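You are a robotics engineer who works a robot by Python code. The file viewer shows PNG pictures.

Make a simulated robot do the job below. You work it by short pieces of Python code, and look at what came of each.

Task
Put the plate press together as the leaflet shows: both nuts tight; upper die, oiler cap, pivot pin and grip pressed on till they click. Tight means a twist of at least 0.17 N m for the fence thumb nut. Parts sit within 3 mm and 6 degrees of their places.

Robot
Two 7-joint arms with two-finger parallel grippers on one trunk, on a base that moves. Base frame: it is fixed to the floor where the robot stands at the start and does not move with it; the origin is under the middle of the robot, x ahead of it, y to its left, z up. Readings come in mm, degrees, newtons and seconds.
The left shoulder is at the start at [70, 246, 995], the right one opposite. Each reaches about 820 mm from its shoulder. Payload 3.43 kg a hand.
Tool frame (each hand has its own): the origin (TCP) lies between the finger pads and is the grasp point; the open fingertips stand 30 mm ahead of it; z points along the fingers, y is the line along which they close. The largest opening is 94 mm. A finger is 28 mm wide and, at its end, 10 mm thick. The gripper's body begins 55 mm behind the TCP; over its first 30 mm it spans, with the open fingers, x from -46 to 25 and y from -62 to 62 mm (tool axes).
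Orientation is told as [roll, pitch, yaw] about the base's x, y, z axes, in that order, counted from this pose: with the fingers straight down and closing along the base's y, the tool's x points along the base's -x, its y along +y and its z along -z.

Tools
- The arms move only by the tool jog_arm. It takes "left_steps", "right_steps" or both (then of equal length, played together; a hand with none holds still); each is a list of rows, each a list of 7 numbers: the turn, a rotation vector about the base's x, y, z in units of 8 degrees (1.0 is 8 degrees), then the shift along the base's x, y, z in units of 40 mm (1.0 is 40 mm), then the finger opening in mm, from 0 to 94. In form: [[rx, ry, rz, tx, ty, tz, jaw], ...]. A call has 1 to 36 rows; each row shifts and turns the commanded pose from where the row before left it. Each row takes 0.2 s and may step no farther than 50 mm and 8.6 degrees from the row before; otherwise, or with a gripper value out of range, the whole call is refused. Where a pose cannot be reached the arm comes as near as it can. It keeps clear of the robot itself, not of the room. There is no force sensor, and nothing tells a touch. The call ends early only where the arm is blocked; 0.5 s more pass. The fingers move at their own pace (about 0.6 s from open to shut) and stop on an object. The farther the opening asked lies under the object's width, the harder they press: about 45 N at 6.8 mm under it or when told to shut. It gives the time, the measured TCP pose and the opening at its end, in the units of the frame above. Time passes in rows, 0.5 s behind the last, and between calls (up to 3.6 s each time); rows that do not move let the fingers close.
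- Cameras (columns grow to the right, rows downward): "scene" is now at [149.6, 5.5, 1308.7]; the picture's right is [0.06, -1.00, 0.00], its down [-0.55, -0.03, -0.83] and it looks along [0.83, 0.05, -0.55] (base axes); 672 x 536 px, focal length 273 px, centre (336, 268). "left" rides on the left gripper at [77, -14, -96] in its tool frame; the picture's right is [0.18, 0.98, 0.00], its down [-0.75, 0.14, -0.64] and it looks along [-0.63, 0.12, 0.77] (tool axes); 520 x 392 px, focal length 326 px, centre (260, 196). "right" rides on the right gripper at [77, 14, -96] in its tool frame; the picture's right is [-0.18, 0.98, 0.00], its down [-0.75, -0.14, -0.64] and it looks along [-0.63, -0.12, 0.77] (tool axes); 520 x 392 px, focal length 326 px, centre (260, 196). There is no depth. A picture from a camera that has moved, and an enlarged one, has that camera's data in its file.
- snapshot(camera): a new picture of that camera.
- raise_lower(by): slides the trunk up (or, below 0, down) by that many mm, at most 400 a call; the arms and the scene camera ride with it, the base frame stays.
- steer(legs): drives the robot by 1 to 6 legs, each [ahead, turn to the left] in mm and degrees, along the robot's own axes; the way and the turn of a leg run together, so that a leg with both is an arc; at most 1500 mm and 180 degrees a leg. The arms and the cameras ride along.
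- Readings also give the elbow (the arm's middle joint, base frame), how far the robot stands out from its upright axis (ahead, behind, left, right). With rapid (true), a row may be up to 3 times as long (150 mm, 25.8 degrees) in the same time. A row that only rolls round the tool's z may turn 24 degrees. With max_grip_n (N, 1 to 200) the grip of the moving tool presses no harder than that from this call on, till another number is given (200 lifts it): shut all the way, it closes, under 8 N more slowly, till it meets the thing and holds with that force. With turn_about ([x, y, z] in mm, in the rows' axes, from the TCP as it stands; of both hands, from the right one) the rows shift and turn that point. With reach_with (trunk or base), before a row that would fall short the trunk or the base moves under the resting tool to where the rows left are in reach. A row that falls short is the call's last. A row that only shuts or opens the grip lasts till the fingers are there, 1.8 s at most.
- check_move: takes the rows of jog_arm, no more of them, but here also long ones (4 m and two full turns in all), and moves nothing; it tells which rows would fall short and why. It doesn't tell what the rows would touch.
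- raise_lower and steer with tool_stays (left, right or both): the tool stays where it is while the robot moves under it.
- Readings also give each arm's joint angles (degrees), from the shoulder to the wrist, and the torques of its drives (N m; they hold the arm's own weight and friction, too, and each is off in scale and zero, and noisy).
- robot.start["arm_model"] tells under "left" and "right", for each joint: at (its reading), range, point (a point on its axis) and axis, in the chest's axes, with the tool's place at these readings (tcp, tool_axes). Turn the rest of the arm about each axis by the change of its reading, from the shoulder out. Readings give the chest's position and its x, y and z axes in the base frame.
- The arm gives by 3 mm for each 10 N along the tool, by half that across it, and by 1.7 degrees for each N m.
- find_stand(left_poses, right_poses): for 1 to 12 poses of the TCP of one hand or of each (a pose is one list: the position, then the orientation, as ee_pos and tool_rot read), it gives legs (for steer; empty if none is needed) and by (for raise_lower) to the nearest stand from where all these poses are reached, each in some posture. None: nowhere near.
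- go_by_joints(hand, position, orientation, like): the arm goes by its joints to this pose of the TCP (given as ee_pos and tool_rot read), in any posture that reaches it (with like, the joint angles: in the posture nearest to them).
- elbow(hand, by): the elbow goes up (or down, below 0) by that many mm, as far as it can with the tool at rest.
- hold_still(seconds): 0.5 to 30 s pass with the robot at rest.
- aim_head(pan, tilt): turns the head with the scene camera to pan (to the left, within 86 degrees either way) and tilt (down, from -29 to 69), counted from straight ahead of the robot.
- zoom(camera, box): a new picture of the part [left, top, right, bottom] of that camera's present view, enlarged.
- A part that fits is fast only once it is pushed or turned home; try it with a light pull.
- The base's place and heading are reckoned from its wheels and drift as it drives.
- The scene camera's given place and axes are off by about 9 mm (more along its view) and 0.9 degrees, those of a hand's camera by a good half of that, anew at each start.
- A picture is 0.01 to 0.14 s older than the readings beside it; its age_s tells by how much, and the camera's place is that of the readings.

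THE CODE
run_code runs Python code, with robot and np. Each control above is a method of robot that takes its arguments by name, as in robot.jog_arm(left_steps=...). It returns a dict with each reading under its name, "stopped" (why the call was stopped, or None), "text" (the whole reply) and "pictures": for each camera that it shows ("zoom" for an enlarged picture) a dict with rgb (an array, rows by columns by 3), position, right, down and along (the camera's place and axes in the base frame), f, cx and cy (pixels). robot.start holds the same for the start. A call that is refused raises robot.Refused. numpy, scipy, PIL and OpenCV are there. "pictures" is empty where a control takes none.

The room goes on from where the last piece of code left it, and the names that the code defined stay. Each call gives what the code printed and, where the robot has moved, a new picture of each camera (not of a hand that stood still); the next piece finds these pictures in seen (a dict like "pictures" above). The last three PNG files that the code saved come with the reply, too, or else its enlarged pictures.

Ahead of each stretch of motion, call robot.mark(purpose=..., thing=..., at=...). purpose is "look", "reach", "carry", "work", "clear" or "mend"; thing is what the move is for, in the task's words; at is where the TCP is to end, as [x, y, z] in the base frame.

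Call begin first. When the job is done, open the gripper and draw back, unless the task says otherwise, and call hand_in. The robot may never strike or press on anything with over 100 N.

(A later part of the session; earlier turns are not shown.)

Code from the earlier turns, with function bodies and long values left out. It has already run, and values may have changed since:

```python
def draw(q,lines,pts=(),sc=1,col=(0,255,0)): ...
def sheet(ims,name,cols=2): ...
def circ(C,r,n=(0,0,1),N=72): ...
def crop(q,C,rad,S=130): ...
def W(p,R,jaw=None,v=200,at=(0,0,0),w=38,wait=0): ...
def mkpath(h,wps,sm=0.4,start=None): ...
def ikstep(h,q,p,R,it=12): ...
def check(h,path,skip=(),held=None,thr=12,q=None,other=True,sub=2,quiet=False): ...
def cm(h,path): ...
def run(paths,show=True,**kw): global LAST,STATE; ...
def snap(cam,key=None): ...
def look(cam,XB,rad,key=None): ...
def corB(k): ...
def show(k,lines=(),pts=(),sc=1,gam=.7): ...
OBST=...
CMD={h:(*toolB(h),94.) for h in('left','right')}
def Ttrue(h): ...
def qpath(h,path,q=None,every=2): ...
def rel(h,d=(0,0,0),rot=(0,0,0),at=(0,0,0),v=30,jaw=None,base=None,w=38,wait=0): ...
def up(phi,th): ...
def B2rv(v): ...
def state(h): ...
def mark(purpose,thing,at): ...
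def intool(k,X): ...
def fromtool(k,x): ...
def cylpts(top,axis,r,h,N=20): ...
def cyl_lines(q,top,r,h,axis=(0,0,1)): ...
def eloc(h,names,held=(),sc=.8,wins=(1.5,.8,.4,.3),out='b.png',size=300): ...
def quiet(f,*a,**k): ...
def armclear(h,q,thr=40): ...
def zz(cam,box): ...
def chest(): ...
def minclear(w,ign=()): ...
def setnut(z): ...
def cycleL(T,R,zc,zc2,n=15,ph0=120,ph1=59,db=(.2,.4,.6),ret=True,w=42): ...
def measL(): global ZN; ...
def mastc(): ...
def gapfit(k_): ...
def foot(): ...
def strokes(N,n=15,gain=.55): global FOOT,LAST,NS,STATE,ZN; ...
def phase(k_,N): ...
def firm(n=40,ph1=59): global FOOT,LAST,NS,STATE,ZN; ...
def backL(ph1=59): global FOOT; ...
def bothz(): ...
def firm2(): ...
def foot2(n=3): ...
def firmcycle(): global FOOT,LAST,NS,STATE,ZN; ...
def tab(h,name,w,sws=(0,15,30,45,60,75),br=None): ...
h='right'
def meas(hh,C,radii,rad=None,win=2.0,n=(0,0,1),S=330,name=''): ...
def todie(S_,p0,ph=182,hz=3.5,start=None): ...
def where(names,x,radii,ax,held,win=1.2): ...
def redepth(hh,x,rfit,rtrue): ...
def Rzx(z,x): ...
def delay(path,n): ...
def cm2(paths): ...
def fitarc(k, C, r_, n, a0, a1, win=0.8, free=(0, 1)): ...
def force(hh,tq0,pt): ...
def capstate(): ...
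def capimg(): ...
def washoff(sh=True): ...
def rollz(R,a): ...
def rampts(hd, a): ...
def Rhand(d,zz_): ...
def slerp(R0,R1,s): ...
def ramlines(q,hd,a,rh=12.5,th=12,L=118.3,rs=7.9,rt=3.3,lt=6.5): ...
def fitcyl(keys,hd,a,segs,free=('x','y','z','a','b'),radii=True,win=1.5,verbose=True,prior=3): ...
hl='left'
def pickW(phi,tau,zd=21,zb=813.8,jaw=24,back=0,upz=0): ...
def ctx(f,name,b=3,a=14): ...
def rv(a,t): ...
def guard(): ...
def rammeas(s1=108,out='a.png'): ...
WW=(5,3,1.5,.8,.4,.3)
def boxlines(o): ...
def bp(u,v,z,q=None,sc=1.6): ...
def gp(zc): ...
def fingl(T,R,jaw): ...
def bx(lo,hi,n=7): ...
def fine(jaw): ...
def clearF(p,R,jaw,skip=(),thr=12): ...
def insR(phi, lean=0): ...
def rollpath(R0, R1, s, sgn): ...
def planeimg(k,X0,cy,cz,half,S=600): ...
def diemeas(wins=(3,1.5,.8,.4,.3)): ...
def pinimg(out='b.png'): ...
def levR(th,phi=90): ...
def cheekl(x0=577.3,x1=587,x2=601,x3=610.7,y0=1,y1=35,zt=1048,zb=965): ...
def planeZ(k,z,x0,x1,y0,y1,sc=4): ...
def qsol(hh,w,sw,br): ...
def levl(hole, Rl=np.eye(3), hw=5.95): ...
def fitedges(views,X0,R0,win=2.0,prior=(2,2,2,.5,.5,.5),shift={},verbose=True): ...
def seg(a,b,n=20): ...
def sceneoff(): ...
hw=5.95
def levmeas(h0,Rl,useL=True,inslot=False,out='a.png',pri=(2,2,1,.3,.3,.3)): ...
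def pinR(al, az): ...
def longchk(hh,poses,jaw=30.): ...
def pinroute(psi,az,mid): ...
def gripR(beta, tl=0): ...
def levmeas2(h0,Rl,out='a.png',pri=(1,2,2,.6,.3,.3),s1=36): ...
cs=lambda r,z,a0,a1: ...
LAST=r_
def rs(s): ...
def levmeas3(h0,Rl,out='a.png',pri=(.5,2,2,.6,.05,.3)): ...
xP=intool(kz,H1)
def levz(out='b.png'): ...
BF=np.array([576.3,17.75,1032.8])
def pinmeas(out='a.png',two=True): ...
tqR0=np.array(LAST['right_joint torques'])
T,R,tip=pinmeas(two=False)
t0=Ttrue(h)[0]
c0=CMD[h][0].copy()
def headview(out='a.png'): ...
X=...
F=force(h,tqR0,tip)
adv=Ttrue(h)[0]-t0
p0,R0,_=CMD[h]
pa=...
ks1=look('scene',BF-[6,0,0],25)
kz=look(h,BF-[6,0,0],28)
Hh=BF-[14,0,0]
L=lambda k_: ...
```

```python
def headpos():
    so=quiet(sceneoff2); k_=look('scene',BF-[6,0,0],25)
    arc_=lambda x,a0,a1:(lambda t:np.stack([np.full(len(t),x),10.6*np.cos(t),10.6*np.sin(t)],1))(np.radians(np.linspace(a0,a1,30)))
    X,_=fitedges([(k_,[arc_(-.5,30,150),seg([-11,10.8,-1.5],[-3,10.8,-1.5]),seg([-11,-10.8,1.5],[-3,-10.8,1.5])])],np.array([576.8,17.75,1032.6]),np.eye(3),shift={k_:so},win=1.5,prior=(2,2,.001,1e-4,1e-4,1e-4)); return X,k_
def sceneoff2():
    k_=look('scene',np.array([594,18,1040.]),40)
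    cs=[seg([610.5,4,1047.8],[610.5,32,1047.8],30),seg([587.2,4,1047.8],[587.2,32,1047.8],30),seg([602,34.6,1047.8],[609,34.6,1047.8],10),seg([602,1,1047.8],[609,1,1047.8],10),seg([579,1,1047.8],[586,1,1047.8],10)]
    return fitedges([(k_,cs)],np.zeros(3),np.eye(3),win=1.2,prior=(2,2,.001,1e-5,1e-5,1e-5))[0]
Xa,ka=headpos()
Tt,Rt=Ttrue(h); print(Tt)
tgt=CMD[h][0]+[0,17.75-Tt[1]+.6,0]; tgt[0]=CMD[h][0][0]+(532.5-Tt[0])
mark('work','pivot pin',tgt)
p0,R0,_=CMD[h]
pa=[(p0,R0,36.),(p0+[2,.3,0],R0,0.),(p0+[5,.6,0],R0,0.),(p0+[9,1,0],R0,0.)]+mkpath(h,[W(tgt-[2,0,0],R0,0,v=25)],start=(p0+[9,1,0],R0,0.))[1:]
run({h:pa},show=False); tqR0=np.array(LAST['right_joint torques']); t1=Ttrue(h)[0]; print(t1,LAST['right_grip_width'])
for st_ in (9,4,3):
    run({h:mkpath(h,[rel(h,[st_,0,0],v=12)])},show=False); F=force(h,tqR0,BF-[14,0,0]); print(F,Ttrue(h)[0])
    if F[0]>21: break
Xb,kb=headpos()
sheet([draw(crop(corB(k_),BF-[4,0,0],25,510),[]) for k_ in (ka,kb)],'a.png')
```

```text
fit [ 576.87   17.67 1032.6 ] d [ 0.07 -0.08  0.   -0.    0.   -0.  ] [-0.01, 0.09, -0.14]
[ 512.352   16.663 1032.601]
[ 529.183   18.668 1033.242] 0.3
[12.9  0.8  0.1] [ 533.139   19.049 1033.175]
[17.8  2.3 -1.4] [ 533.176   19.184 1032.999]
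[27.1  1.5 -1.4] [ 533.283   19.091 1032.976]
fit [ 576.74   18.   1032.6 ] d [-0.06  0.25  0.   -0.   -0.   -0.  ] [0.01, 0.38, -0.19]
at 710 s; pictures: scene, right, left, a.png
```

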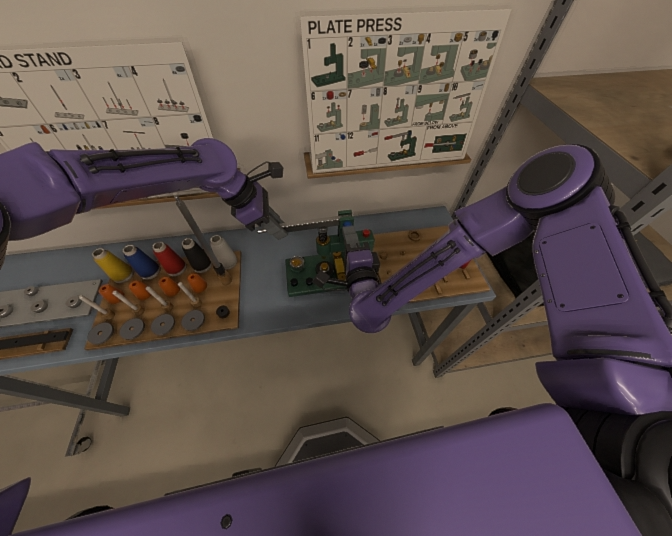

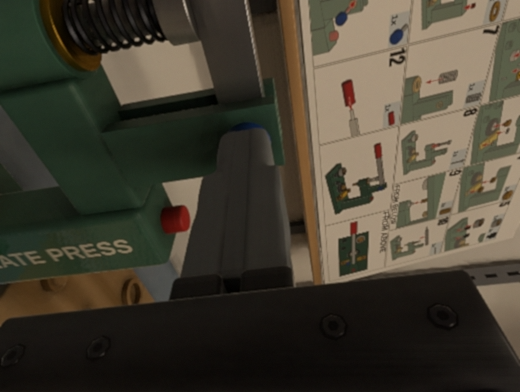

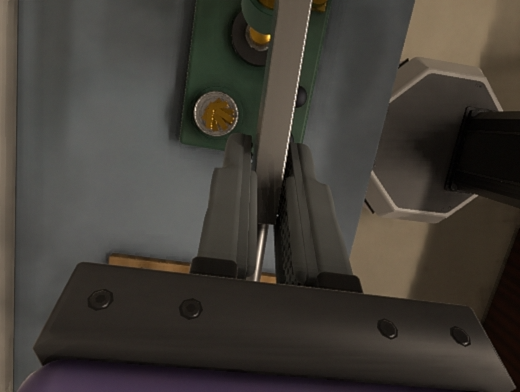

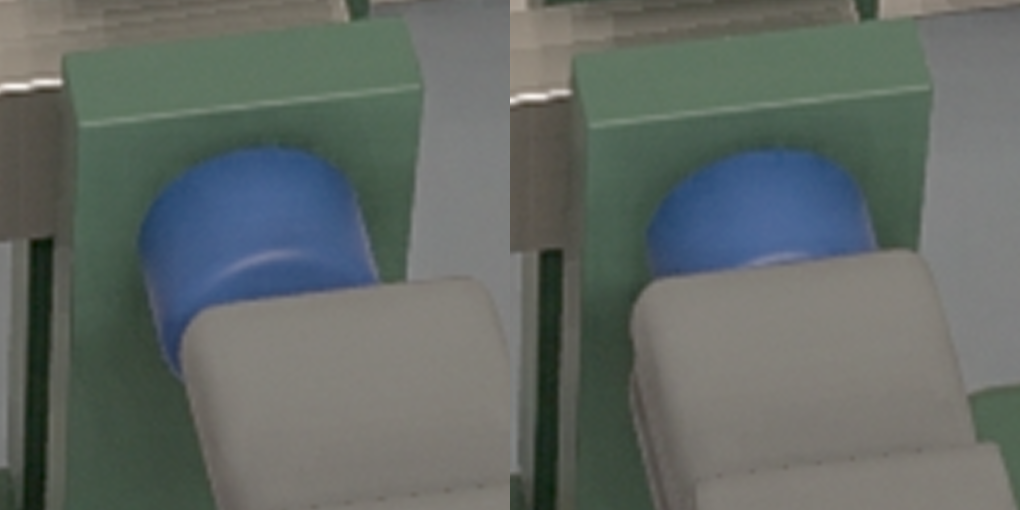

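```python
OBST['pinP']=('b',[562.5,6.7,1021.8],[577,28.8,1043.9])
GR0=np.array([553.1,-360.25,880.8]); print(OBST['grip'])
Rgp=up(157,89); pgp=np.array([553.1,-360.25,864])-15*Rgp[:,2]
preG=W(pgp-42*Rgp[:,2]+[0,0,6],Rgp,48,v=110)
p0,R0,_=CMD[h]
pa=mkpath(h,[W(p0+[-45,0,0],R0,10,v=90),W([478,-140,965],slerp(R0,Rgp,.45),30,v=220),W([482,-300,890],slerp(R0,Rgp,.92),46,v=200),preG])
q,w=check(h,pa,thr=25,skip=('pinP',)); t=cm(h,pa); qpath(h,pa,every=3)
pL,RLc,_=CMD[hl]
waitL2=W(pL-92*RLc[:,2],RLc,64,v=90)
pl=[(pL,RLc,0.),(pL,RLc,34.),(pL,RLc,34.)]+mkpath(hl,[waitL2],start=(pL,RLc,34.))[1:]
q_,w_=check(hl,pl,thr=40,skip=('leverP','tangP'))
# whole route to the tang, by the robot's own checker
TANG=np.array([594.,231.3,1029.])
for beta in (0,20,35):
    Ri=gripR(beta); st=(pgp,Rgp,0.)
    pb=mkpath(h,[W(pgp+[0,0,50],Rgp,0),W([490,-150,965],slerp(Rgp,Ri,.3),0),W([500,120,1020],slerp(Rgp,Ri,.75),0),W(TANG+[-30,66,0]-15*Ri[:,2],Ri,0),W(TANG+[0,56,0]-15*Ri[:,2],Ri,0),W(TANG+[0,10,0]-15*Ri[:,2],Ri,0)],start=st)
    allp=pa[1:]+[st]+pb[1:]; sub=allp[1::2]+[allp[-1]]; qq=np.array(LAST['right_joint angles']);Q=[]
    for a,b,_ in allp: qq,e=ikstep(h,qq,a,b);Q.append([*qq,e])
    Q=np.array(Q); print(beta,len(sub),'pick',Q[len(pa)-1].round(),'end',Q[-1].round(),'min',Q.min(0).round(),'max',Q.max(0).round()); print('    ',longchk(h,[(a,b) for a,b,_ in sub][:36])[:400])
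```

```text
('c', np.float64(553.0702784094815), np.float64(-360.2501776285088), 15, 812.1, np.float64(880.7975778096293))
right 18 rows; ik err 0.1 q [ 82.  52.  21.  92. -61. 106. 130.] elbow [ 263. -324. 1199.] | close: [((5.6, 1), ('tip', 'cheeks')), ((16.6, 1), ('tip', 'leverP')), ((17.5, 18), ('conn', 'tray')), ((21.0, 18), ('tip', 'grip')), ((23.6, 1), ('fing', 'cheeks'))]
every row is in reach
3 [ 508.   16. 1032.] [356. -90.  89.] [104.  22.  33. 123. -52. 125.   7.] [ 350. -192. 1293.] 0
6 [ 489.  -55. 1001.] [347. -93.  71.] [ 99.  29.  25. 123. -68. 135.  23.] [ 340. -227. 1268.] 0
9 [ 479. -141.  964.] [345. -94.  49.] [ 94.  38.  20. 118. -77. 137.  48.] [ 316. -271. 1242.] 0
12 [ 480. -221.  927.] [342. -93.  28.] [ 90.  45.  18. 110. -74. 129.  80.] [ 292. -301. 1224.] 0
15 [ 485. -301.  889.] [338. -90.   7.] [ 85.  51.  19. 100. -66. 116. 115.] [ 268. -322. 1209.] 0
18 [ 501. -338.  871.] [337. -89.  -0.] [ 82.  52.  21.  92. -61. 106. 130.] [ 263. -324. 1199.] 0
left 10 rows; ik err 0.3 q [122.  19.  43.  71.  -2. -71. 129.] elbow [ 303.  465. 1382.] | close: []
0 22 pick [ 79.  49.  24.  82. -55.  97. 136.   0.] end [ 85.  -7.  57.  79. -34. 108.  -2.   0.] min [ 79. -15.  18.  72. -77.  97.  -4.   0.] max [104.  55.  58. 124. -33. 150. 136.   0.]
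     every row is in reach
20 22 pick [ 79.  49.  24.  82. -55.  97. 136.   0.] end [93. -4. 62. 84. -5. 94. -2.  0.] min [ 79. -12.  18.  78. -77.  94.  -4.   0.] max [104.  55.  63. 124.  -4. 137. 136.   0.]
     every row is in reach
35 22 pick [ 79.  49.  24.  82. -55.  97. 136.   0.] end [99. -3. 63. 83. 21. 83. -6.  0.] min [ 79. -11.  17.  77. -77.  83.  -7.   0.] max [105.  56.  64. 127.  22. 137. 136.   0.]
     every row is in reach
at 710 s; pictures: scene
```

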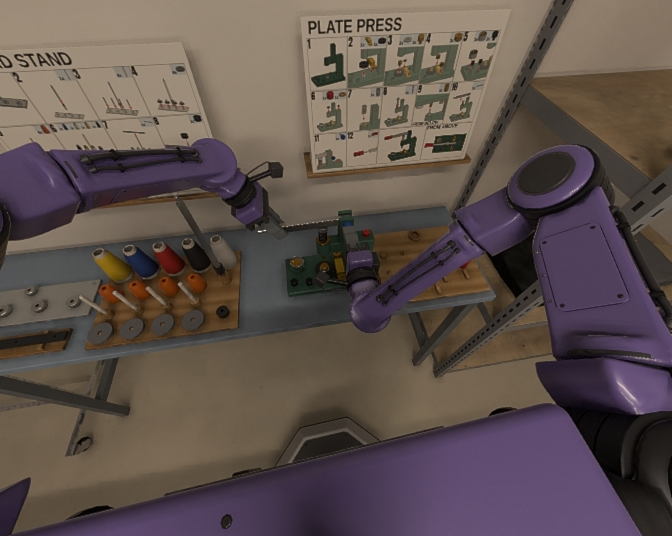

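```python
t=cm2({h:pa,hl:pl})
if t.startswith('every'):
    mark('reach','grip',pgp)
    run({h:pa,hl:pl})
    T,R=eloc(h,['h20','h21','h10','h11'],out=None,wins=WW)
    kz=look(h,np.array([553,-360,855.]),45); ks1=look('scene',np.array([553,-360,850.]),50)
    L=lambda k_:cyl_lines(corB(k_),GR0,15,68.7,np.array([0,0,1.]))
    sheet([show(kz,L(kz),sc=1.3),draw(crop(corB(ks1),np.array([545,-355,850.]),60,510),L(ks1))],'a.png')
```

```text
18 every row is in reach
STOPPED time: 710.8
left_ee_pos: [461.2, 421.7, 1043.4]
left_tool_rot: [-0.7, 26.6, 114.7]
left_grip_width: 33.7
left_joint angles: [113.8, 12.5, 42.5, 70.7, -6.4, -58.4, 125.7]
left_joint torques: [19.39, 0.23, 6.2, -5.15, 0.3, 0.23, -0.05]
left_elbow: [114.9, 533.6, 1345.9]
right_ee_pos: [478.6, 242.1, 1033.2]
right_tool_rot: [90.2, 0.0, -64.7]
right_grip_width: 10.3
right_joint angles: [103.7, 23.1, 34.5, 120.1, -49.6, 119.2, 9.1]
right_joint torques: [12.74, 0.6, 5.64, -1.53, -0.27, -0.15, 0.04]
right_elbow: [408.8, -29.6, 1294.2]
left joints allow a turn about the tool's z of: [330.0, -70.0]
right joints allow a turn about the tool's z of: [180.0, -140.0]
trunk travel left (down, up): [-831.0, 9.0]
robot x, y, heading: [-51.1, 122.3, 27.2]
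stands out: [656.0, 272.0, 368.0, 417.0]
chest position: [-53.7, 120.0, 1250.9]
chest axes: [[0.8897, 0.4566, 0.0004], [-0.4566, 0.8897, 0.0], [-0.0004, -0.0002, 1.0]]
head pan, tilt: [-11.9, 56.0]
stopped in row 3 (right hand): the arm was blocked; the commanded pose is now the measured one
t 710.8 chest z 1250.9
right cmd [ 533.7   18.7 1033.6] [296.6 -90.4  89.8] err cam [0. 0. 0.] ee [ 0.2 -0.5 -0.4] [0. 0. 0.] grip 10.3 q [104, 23, 34, 120, -50, 119, 9] elbow [ 355. -198. 1294.]
left cmd [ 594.4  189.7 1044. ] [270.  -26.6  -0.5] err cam [0. 0. 0.] ee [-0.2 -1.5 -0.6] [0. 0. 0.] grip 33.7 q [114, 12, 42, 71, -6, -58, 126] elbow [ 328.  436. 1346.]
h20 hidden
h21 hidden
h10 hidden
h11 hidden
right eloc true-cmd [ 0. -0.  0.] [-0.  0.  0.] prior chi2 0.0 {}
at 711 s; pictures: scene, right, left, a.png
```

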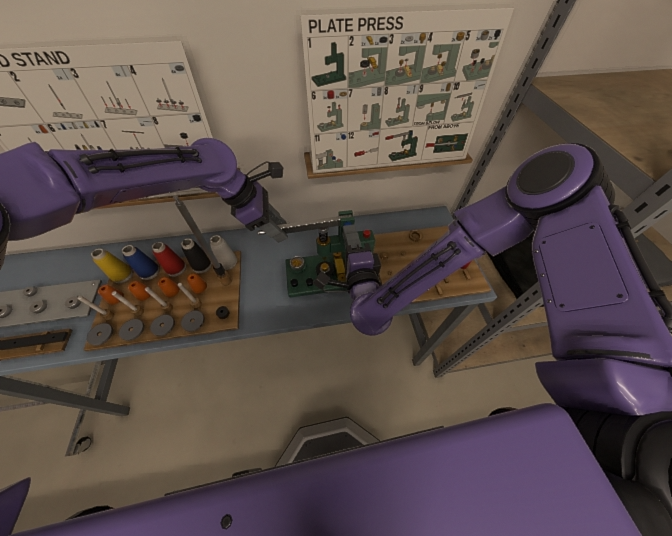

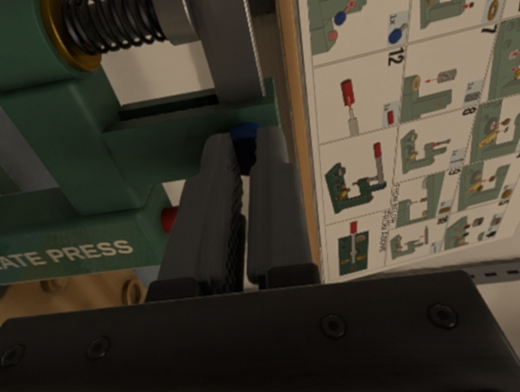

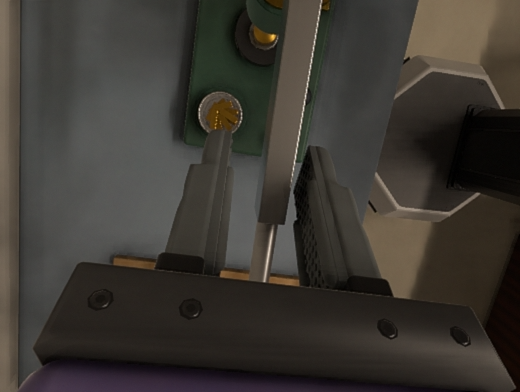

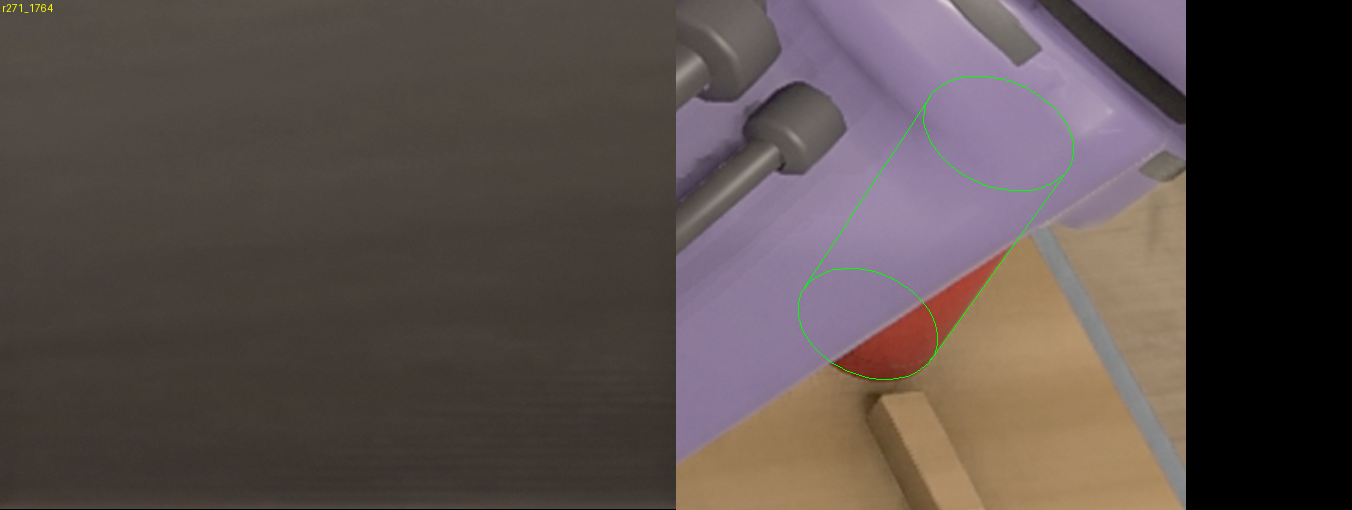

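```python
p0,R0,j0=CMD[h]; print(CMD[h][2],CMD[hl][2], force(h,tqR0,BF-[14,0,0]))
pa=mkpath(h,[W(p0+[-36,0,0],R0,14,v=90),W([478,-140,965],slerp(R0,Rgp,.45),32,v=220),W([482,-300,890],slerp(R0,Rgp,.92),46,v=200),preG],start=(p0,R0,10.3))
q,w=check(h,pa,thr=20,skip=('pinP',))
pL,RLc,_=CMD[hl]; pl=mkpath(hl,[W(pL-92*RLc[:,2],RLc,64,v=90)],start=(pL,RLc,34.))
t=cm2({h:pa,hl:pl})
if t.startswith('every') and minclear(w)[0]>8:
    mark('reach','grip',pgp)
    run({h:pa,hl:pl})
    T,R=eloc(h,['h20','h21','h10','h11'],out=None,wins=WW)
    kz=look(h,np.array([553,-360,855.]),45); ks1=look('scene',np.array([553,-360,850.]),50)
    L=lambda k_:cyl_lines(corB(k_),GR0,15,68.7,np.array([0,0,1.]))
    sheet([show(kz,L(kz),sc=1.3),draw(crop(corB(ks1),np.array([545,-355,850.]),60,510),L(ks1))],'a.png')
```

```text
48.0 64.00000000000001 [ 5.7  0.4 -2.1]
right 18 rows; ik err 0.1 q [ 83.  52.  20.  92. -61. 108. 130.] elbow [ 269. -324. 1200.] | close: [((15.7, 1), ('tip', 'cheeks')), ((17.5, 18), ('conn', 'tray'))]
18 every row is in reach
t 715.0 chest z 1250.9
right cmd [ 500.6 -338.   871. ] [337. -89.   0.] err cam [-0.2 -1.3 -0.8] ee [ 1.5 -2.4 -1.8] [-0.1  0.1  0.3] grip 47.4 q [83, 52, 19, 92, -61, 107, 131] elbow [ 269. -325. 1200.]
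left cmd [ 593.7  230.9 1126.2] [270.  -26.6  -0.5] err cam [-0.7 -1.  -0.6] ee [-0.7 -1.7 -2. ] [0.  0.4 0.1] grip 63.9 q [124, 18, 42, 73, -1, -69, 128] elbow [ 308.  463. 1389.]
h20 hidden
h21 hidden
right eloc true-cmd [-0.96 -2.25 -2.08] [-0.12  0.17  0.21] prior chi2 25.1 {'h10': (55, 0.05), 'h11': (59, 0.02)}
at 715 s; pictures: scene, right, left, a.png
```

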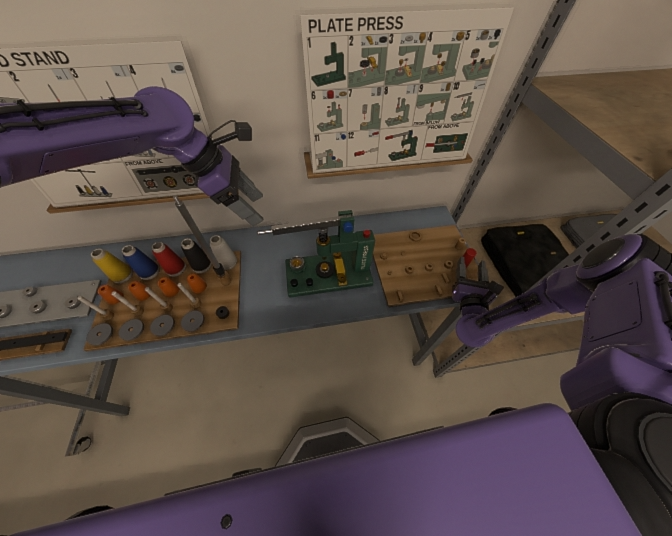

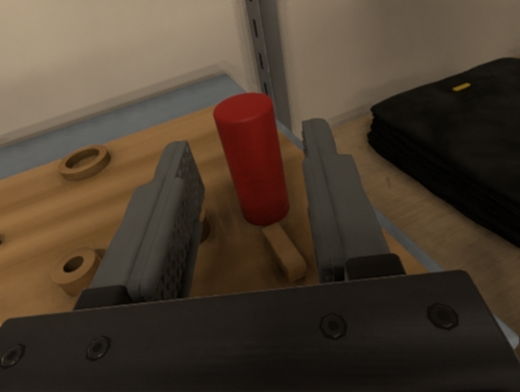

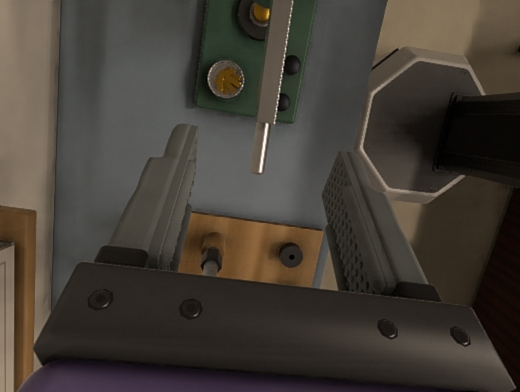

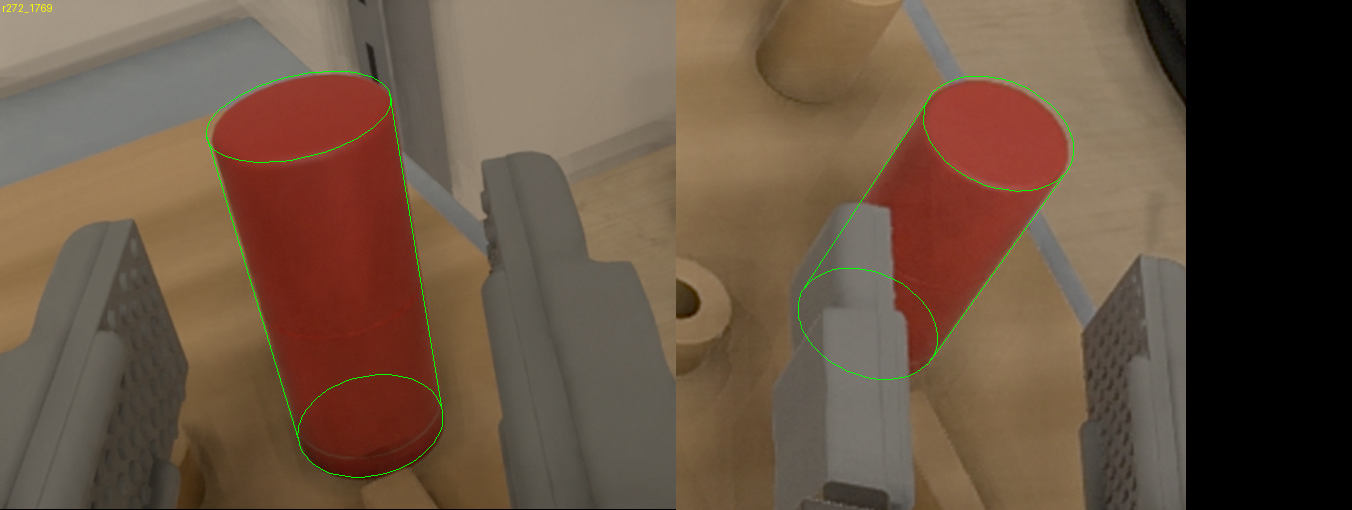

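```python
pr=mkpath(h,[W(pgp+[.7,1.6,1.8],Rgp,40,v=55)]); q,w=check(h,pr,thr=8,skip=('grip',))
run({h:pr},show=False)
T,R=eloc(h,['h20','h21','h10','h11'],out=None,wins=WW)
kz=look(h,np.array([553,-360,872.]),30)
Hg,Ag,rg=fitcyl([(kz,[0])],GR0,[0,0,1.],[('c',.7,.7,14.7)],win=1.5,radii=False,prior=.7); print(intool(kz,Hg),(GR0-T)@R)
show(kz,cyl_lines(corB(kz),GR0,15,68.7,np.array([0,0,1.])),sc=1.3).save('a.png')
```

```text
right 6 rows; ik err 0.2 q [ 81.  49.  22.  84. -55.  99. 136.] elbow [ 278. -314. 1192.] | close: []
h20 hidden
h21 hidden
h10 hidden
h11 hidden
right eloc true-cmd [ 0.53  0.01 -0.94] [-0.12  0.03  0.21] prior chi2 8.0 {}
fit [ 553.19 -359.33  882.61] [-0.018  0.003  1.   ] [14.7] med 1.02
[17.728  1.176 13.914] [15.918  2.051 14.222]
at 717 s; pictures: scene, right, a.png
```

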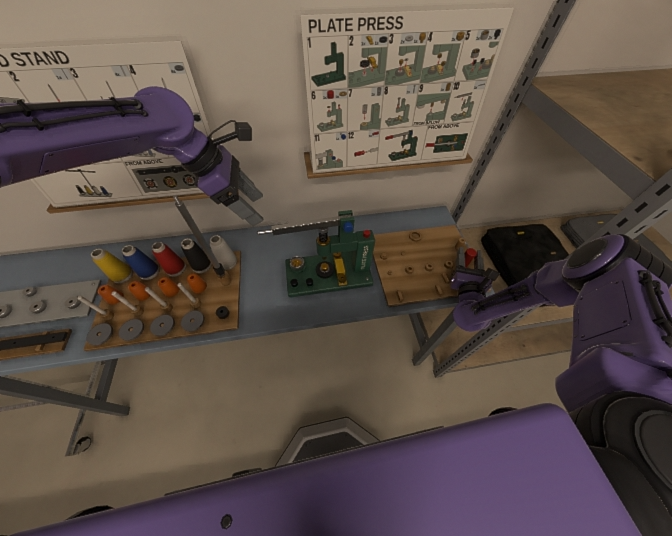

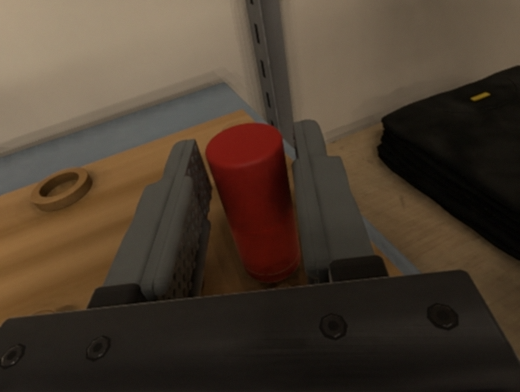

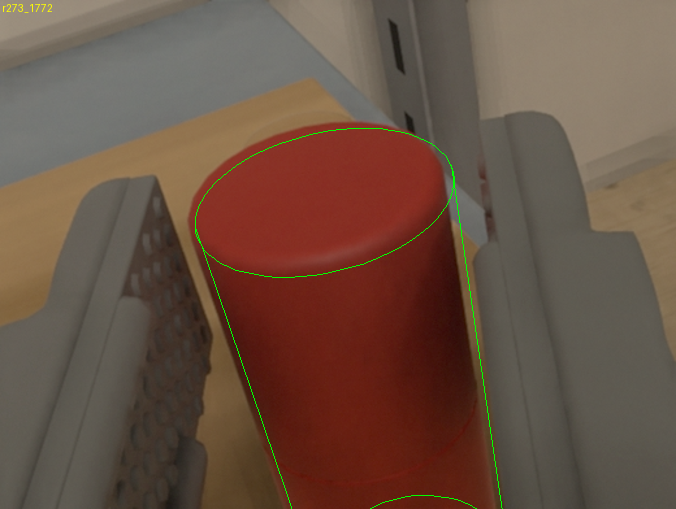

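```python
w=rel(h,CMD[h][1]@np.array([0,.9,0])); pr=[CMD[h],(w['p'],w['R'],35.),(w['p'],w['R'],0.)]
run({h:pr},show=False,max_grip_n=45); print(LAST['right_grip_width'])
def tangmeas(out='a.png',h0=np.array([594,17.6,1033.3]),Rl=rv([1,0,0],-.02)):
    so=quiet(sceneoff2); quiet(eloc,hl,['bd1P','bd2P','ring0'],out=None,wins=(3,2,1,.5,.3))
    ks2=look('scene',h0+[0,60,0],70); ks3=look('scene',h0+[0,170,0],55); kl1=look(hl,h0+[0,160,5],62)
    vs=[(ks2,[seg([hw,-10,11],[hw,12,11],14),seg([-hw,25,-11],[-hw,40,-11],8),seg([-hw,80,-11],[-hw,115,-11],12),seg([-1,-12.5,11],[4,-12.5,11],8)]),
        (ks3,[seg([-hw,120,-11],[-hw,175,-11]),seg([-hw,179.5,-9],[-hw,179.5,9],8)]),
        (kl1,[seg([-hw,105,11],[-hw,175,11]),seg([-4,179.5,11],[4,179.5,11],8),seg([5,186,0],[5,210,0]),seg([-5,186,0],[-5,210,0])])]
    hole2,Rl2=fitedges(vs,h0,Rl,shift={ks2:so,ks3:so},prior=(.6,.6,.4,1,.1,1),win=2.); tg=hole2+Rl2@np.array([0,213.5,0]); print('dir',Rl2[:,1].round(4),'tang end',tg)
    sheet([draw(crop(corB(ks3),h0+[0,190,0],35,520),levl(hole2+so,Rl2)),draw(crop(corB(kl1),h0+[0,190,0],30,520),levl(hole2,Rl2))],out); return hole2,Rl2,tg
hole4,Rl4,TG=tangmeas()
```

```text
28.3
fit [ 593.3    17.77 1032.66] d [-0.7   0.17 -0.64  0.13  0.04  0.08] [0.0, -0.04, 0.37, -0.31, -0.1, 0.29, -0.16, 0.11, -0.38, 0.33]
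dir [-0.002  1.    -0.018] tang end [ 592.987  231.236 1028.885]
at 718 s; pictures: scene, right, a.png
```

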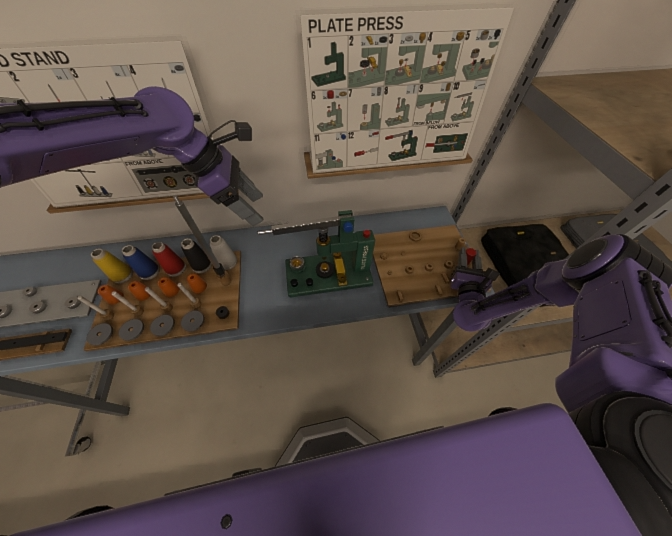

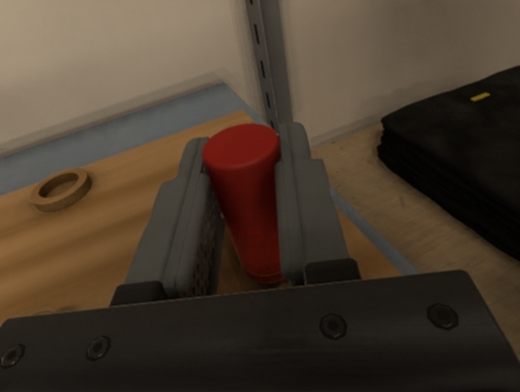

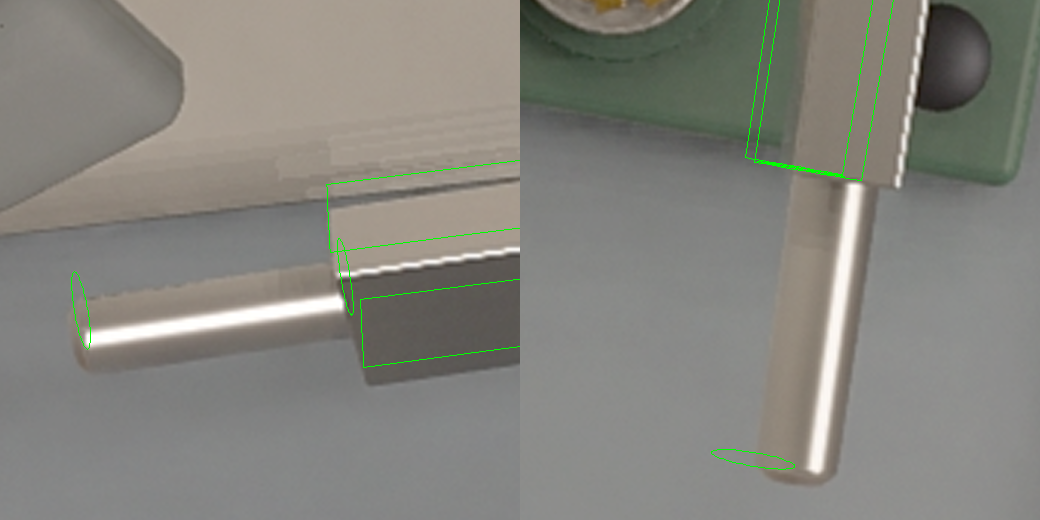

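```python
hole4,Rl4,TG=tangmeas(h0=np.array([594,17.9,1033.2]),Rl=rv([0,0,1],.027)@rv([1,0,0],-.018))
```

```text
fit [ 593.53   17.7  1032.67] d [-0.47 -0.2  -0.53  0.32 -0.02 -0.06] [0.15, -0.33, -0.12, -0.12, 0.05, -0.11, 0.01, 0.28, 0.01, 0.02]
dir [-0.026  1.    -0.012] tang end [ 588.001  231.111 1030.027]
at 718 s; pictures: a.png
```

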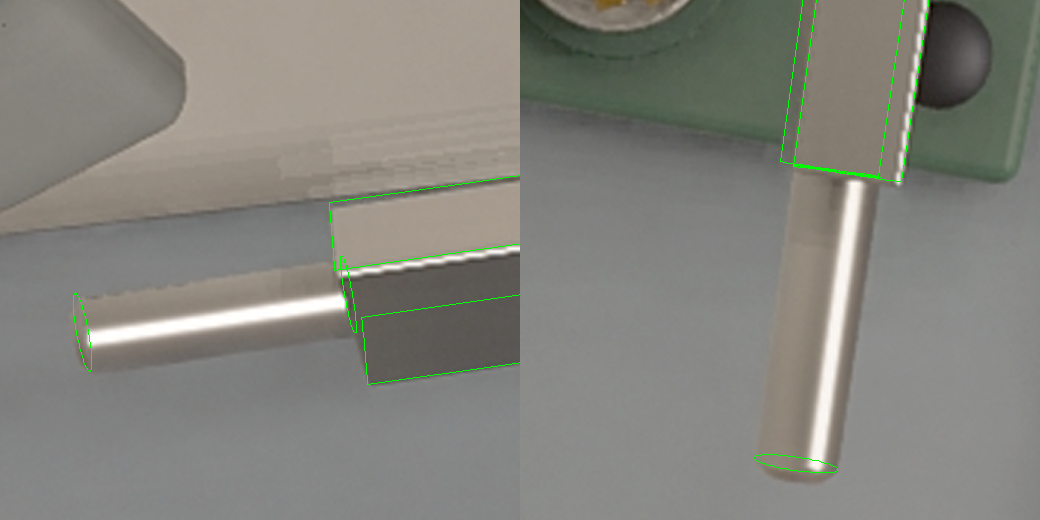

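```python
OBST.pop('grip',None); OBST['tangP']=('b',[582,198,1024],[595,233,1036]); OBST['leverP']=('b',[583,5,1017],[600,198,1045])
aG=np.array([-1.,0,.017]); aG/=np.linalg.norm(aG); xE=np.array([17.4,0,14.]); xM=xE+68.7*aG
heldG=cylpts(xE,-aG,15,68.7)
dT=np.array([-.026,1,-.014]); dT/=np.linalg.norm(dT); TE=TG+1.4*dT
def gR(d,beta):
    z=np.array([np.cos(np.radians(beta)),0,-np.sin(np.radians(beta))]); return Rzx(-d,z)@Rzx(aG,[0,0,1.]).T
Ri=gR(dT,10); R0=CMD[h][1]
pb=mkpath(h,[rel(h,[-4,0,45],v=90),W([492,-170,965],slerp(R0,Ri,.3),0,v=230),W([492,120,1020],slerp(R0,Ri,.8),0,v=230),W(TE+[-45,20,0],Ri,0,at=xM,v=170),W(TE+8*dT,Ri,0,at=xM,v=70)])
q,w=check(h,pb,held=heldG,thr=30); t=cm(h,pb); print(len(pb))
```

```text
right 25 rows; ik err 0.2 q [ 85. -13.  62.  73. -20. 101.  -6.] elbow [ 349.   -8. 1214.] | close: [((4.8, 1), ('held', 'tray')), ((8.1, 1), ('held', 'blk2')), ((9.2, 24), ('held', 'tangP')), ((11.5, 1), ('conn', 'tray')), ((16.9, 1), ('held', 'bench')), ((19.7, 1), ('held', 'bd2H')), ((23.2, 1), ('body', 'blk1')), ((23.6, 1), ('conn', 'bench')), ((25.4, 1), ('body', 'tray')), ((27.4, 1), ('body', 'lb1')), ((27.4, 1), ('conn', 'blk2')), ((28.4, 1), ('body', 'blk2')), ((29.1, 1), ('conn', 'blk1'))]
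every row is in reach
26
at 718 s; pictures: scene
```

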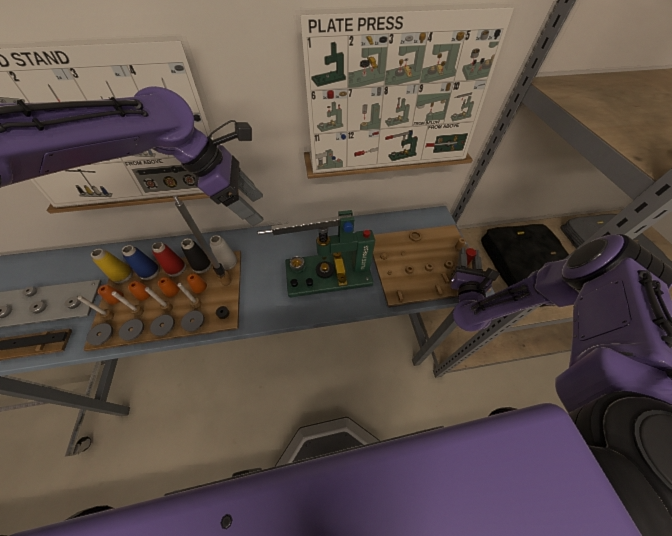

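```python
pb=mkpath(h,[rel(h,[0,0,40],v=60),rel(h,[-3,4,62],v=110),W([492,-170,972],slerp(R0,Ri,.3),0,v=230),W([492,120,1020],slerp(R0,Ri,.8),0,v=230),W(TE+[-45,20,0],Ri,0,at=xM,v=170),W(TE+8*dT,Ri,0,at=xM,v=70)])
q,w=check(h,pb,held=heldG,thr=4); t=cm(h,pb); print([p_[0].round(1).tolist() for p_ in pb[:7]])
if t.startswith('every'):
    mark('carry','grip',pb[-1][0])
    run({h:pb})
    Tt,Rt=Ttrue(h); Eg=Tt+Rt@xE; Ag=-Rt@aG; print(Eg-68.7*Ag,Ag)
    quiet(eloc,hl,['bd1P','bd2P','ring0'],out=None,wins=(3,2,1,.5,.3))
    ks3=look('scene',TE+[0,20,0],55); kl1=look(hl,TE+[0,15,5],50)
    L=lambda k_:cyl_lines(corB(k_),Eg,15,68.7,Ag)+cyl_lines(corB(k_),TE,5,35.4,dT)
    sheet([draw(crop(corB(ks3),TE+[0,20,0],55,600),L(ks3)),draw(crop(corB(kl1),TE+[0,15,5],48,600),L(kl1))],'a.png')
```

```text
right 26 rows; ik err 0.2 q [ 85. -13.  62.  73. -20. 101.  -6.] elbow [ 349.   -8. 1213.] | close: []
every row is in reach
[[539.6, -353.6, 866.1], [539.6, -353.6, 869.3], [539.6, -353.6, 878.4], [539.6, -353.6, 890.2], [539.4, -353.2, 902.8], [537.2, -348.2, 918.6], [530.4, -324.1, 933.3]]
t 723.2 chest z 1248.3
right cmd [ 572.3  291.7 1031.7] [96.  29.2 79.9] err cam [ 2.7 -0.6 -1.6] ee [ 2.9 -1.5 -1.2] [-0.3  0.4 -0.1] grip 28.3 q [86, -13, 62, 73, -18, 101, -6] elbow [ 347.  -11. 1216.]
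[ 590.317  239.853 1028.431] [-0.024  1.    -0.019]
at 723 s; pictures: scene, right, a.png
```

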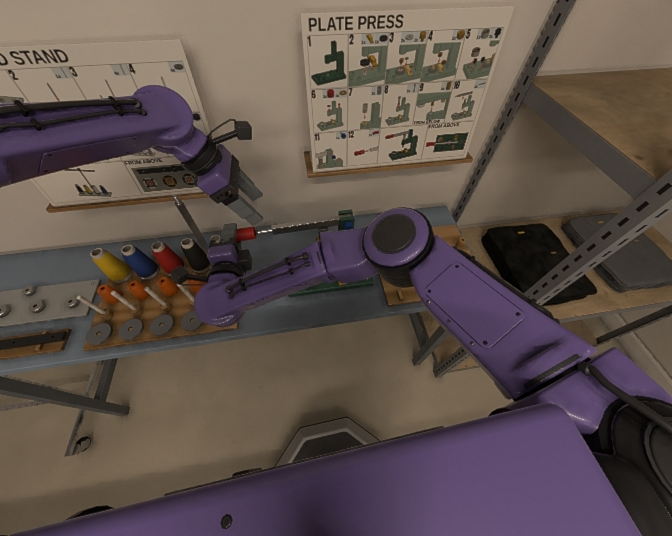

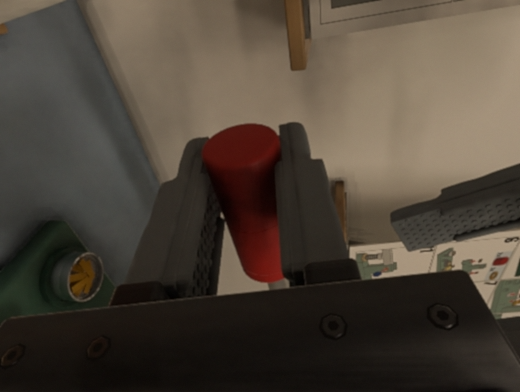

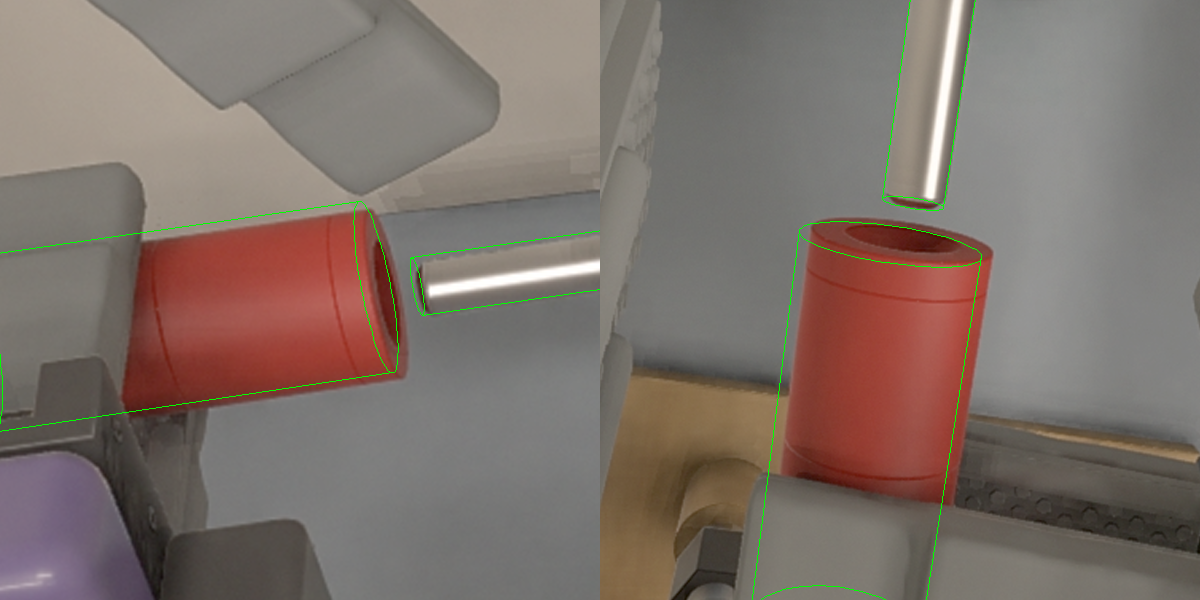

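```python
def gripmeas(Mg,Ag,TE,dT,out='a.png',tang=True):
    quiet(eloc,hl,['bd1P','bd2P','ring0'],out=None,wins=(3,2,1,.5,.3))
    ks3=look('scene',Mg+[0,5,0],50); kl1=look(hl,Mg+[0,2,5],42)
    M,A,r_g=fitcyl([(ks3,[0,2]),(kl1,[1,2])],Mg,-Ag,[('s',4,36,15.),('s',4,36,15.),('c',0,0,14.9)],win=2.5)
    if tang: TE2,d2,r_t=fitcyl([(ks3,[0]),(kl1,[0])],TE,dT,[('s',3,30,5.)],win=1.5,prior=1.5)
    else: TE2,d2=TE,dT
    L=lambda k_:cyl_lines(corB(k_),M,r_g[0],68.7,A)+cyl_lines(corB(k_),TE2,5,35.4,d2)
    sheet([draw(crop(corB(ks3),Mg+[0,2,0],45,600),L(ks3)),draw(crop(corB(kl1),Mg+[0,2,5],40,600),L(kl1))],out); return M,-A,TE2,d2
M,Ag2,TE2,dT2=gripmeas(Eg-68.7*Ag+[-1.5,-1,0],Ag,TE,dT); print(M-TE2,Ag2,dT2)
```

```text
fit [ 588.6   238.65 1028.34] [ 0.026 -1.     0.014] [14.85 14.97 14.96] med 1.13
fit [ 588.05  232.47 1028.83] [-0.026  0.999 -0.03 ] [4.84] med 0.61
[ 0.553  6.179 -0.489] [-0.026  1.    -0.014] [-0.026  0.999 -0.03 ]
at 723 s; pictures: a.png
```

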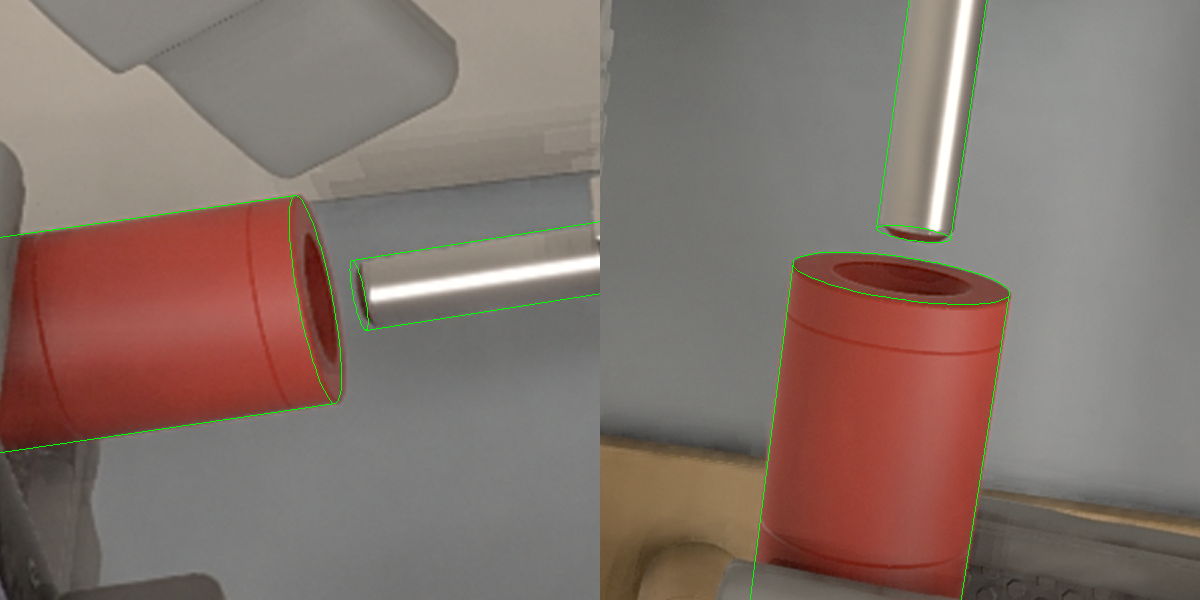

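```python
dT=np.array([-.026,1,-.018]); dT/=np.linalg.norm(dT)
mark('work','grip',CMD[h][0]-42*dT)
tqR0=np.array(LAST['right_joint torques']); t0=Ttrue(h)[0]; c0=CMD[h][0].copy(); M0=M.copy()
lat=np.array([-.6,0,.3])
pr=mkpath(h,[rel(h,lat-5*dT,v=15),rel(h,lat-22*dT,v=18)])
run({h:pr},show=False); print(force(h,tqR0,M),Ttrue(h)[0]-t0,CMD[h][0]-c0)
M,Ag2,_,_=gripmeas(M0+Ttrue(h)[0]-t0,Ag2,TE2,dT,tang=False)
```

```text
[-1.8 -1.5  1.8] [ -1.811 -19.528   2.608] [ -0.028 -21.989   0.696]
fit [ 588.5   218.13 1029.84] [ 0.031 -1.     0.009] [14.84 14.96 14.84] med 1.21
at 725 s; pictures: scene, right, a.png
```

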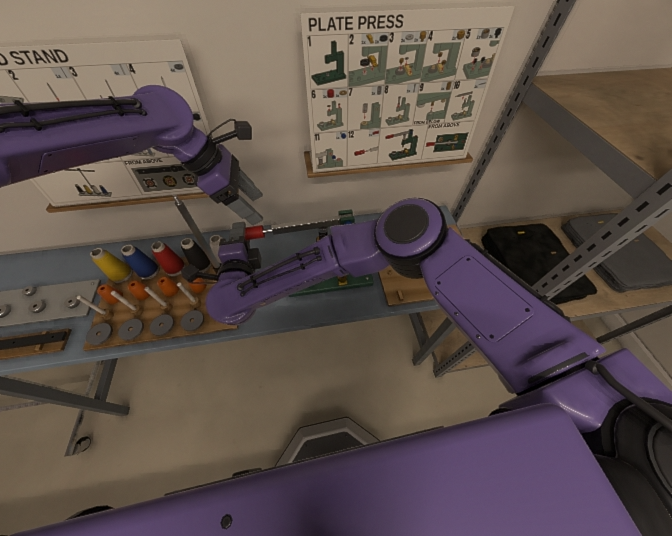

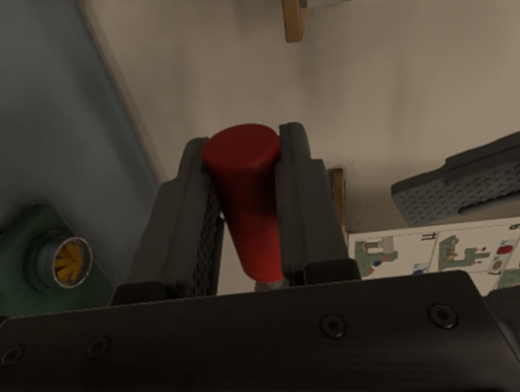

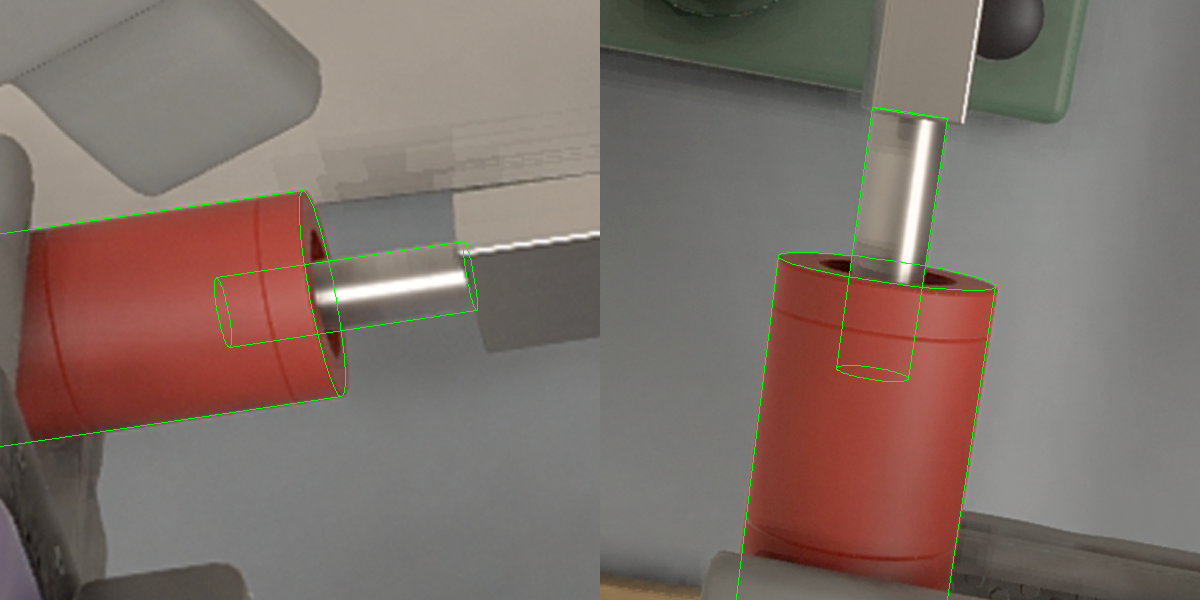

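```python
M1=M.copy(); t1=Ttrue(h)[0]
pr=mkpath(h,[rel(h,[4.6,-18,-.3],rot=(0,0,-1.55),at=xM,v=14,w=2)])
run({h:pr},show=False); Tt,Rt=Ttrue(h); print(force(h,tqR0,M),Tt-t0,CMD[h][0]-c0)
def gm2(Mg,Ag,out='a.png'):
    quiet(eloc,hl,['bd1P','bd2P','ring0'],out=None,wins=(3,2,1,.5,.3))
    ks3=look('scene',Mg+[0,0,0],50); kl1=look(hl,Mg+[0,0,5],42)
    M,A,r_g=fitcyl([(ks3,[0]),(kl1,[1,2])],Mg,-Ag,[('s',4,36,14.9),('s',4,36,14.95),('c',0,0,14.9)],win=2.5)
    L=lambda k_:cyl_lines(corB(k_),M,r_g[0],68.7,A)[:1]
    sheet([draw(crop(corB(ks3),Mg+[0,2,0],36,600),L(ks3)),draw(crop(corB(kl1),Mg+[0,2,5],30,600),L(kl1))],out); return M,-A
M,Ag2=gm2(M1+[4.6,-17,0],np.array([0,1,-.012]))
```

```text
[-0.8 -1.3 -0.1] [  2.899 -38.965   0.492] [  5.962 -39.591   0.396]
fit [ 592.24  199.74 1029.09] [-0.001 -1.     0.007] [14.88 14.94 14.56] med 0.92
at 727 s; pictures: scene, right, a.png
```

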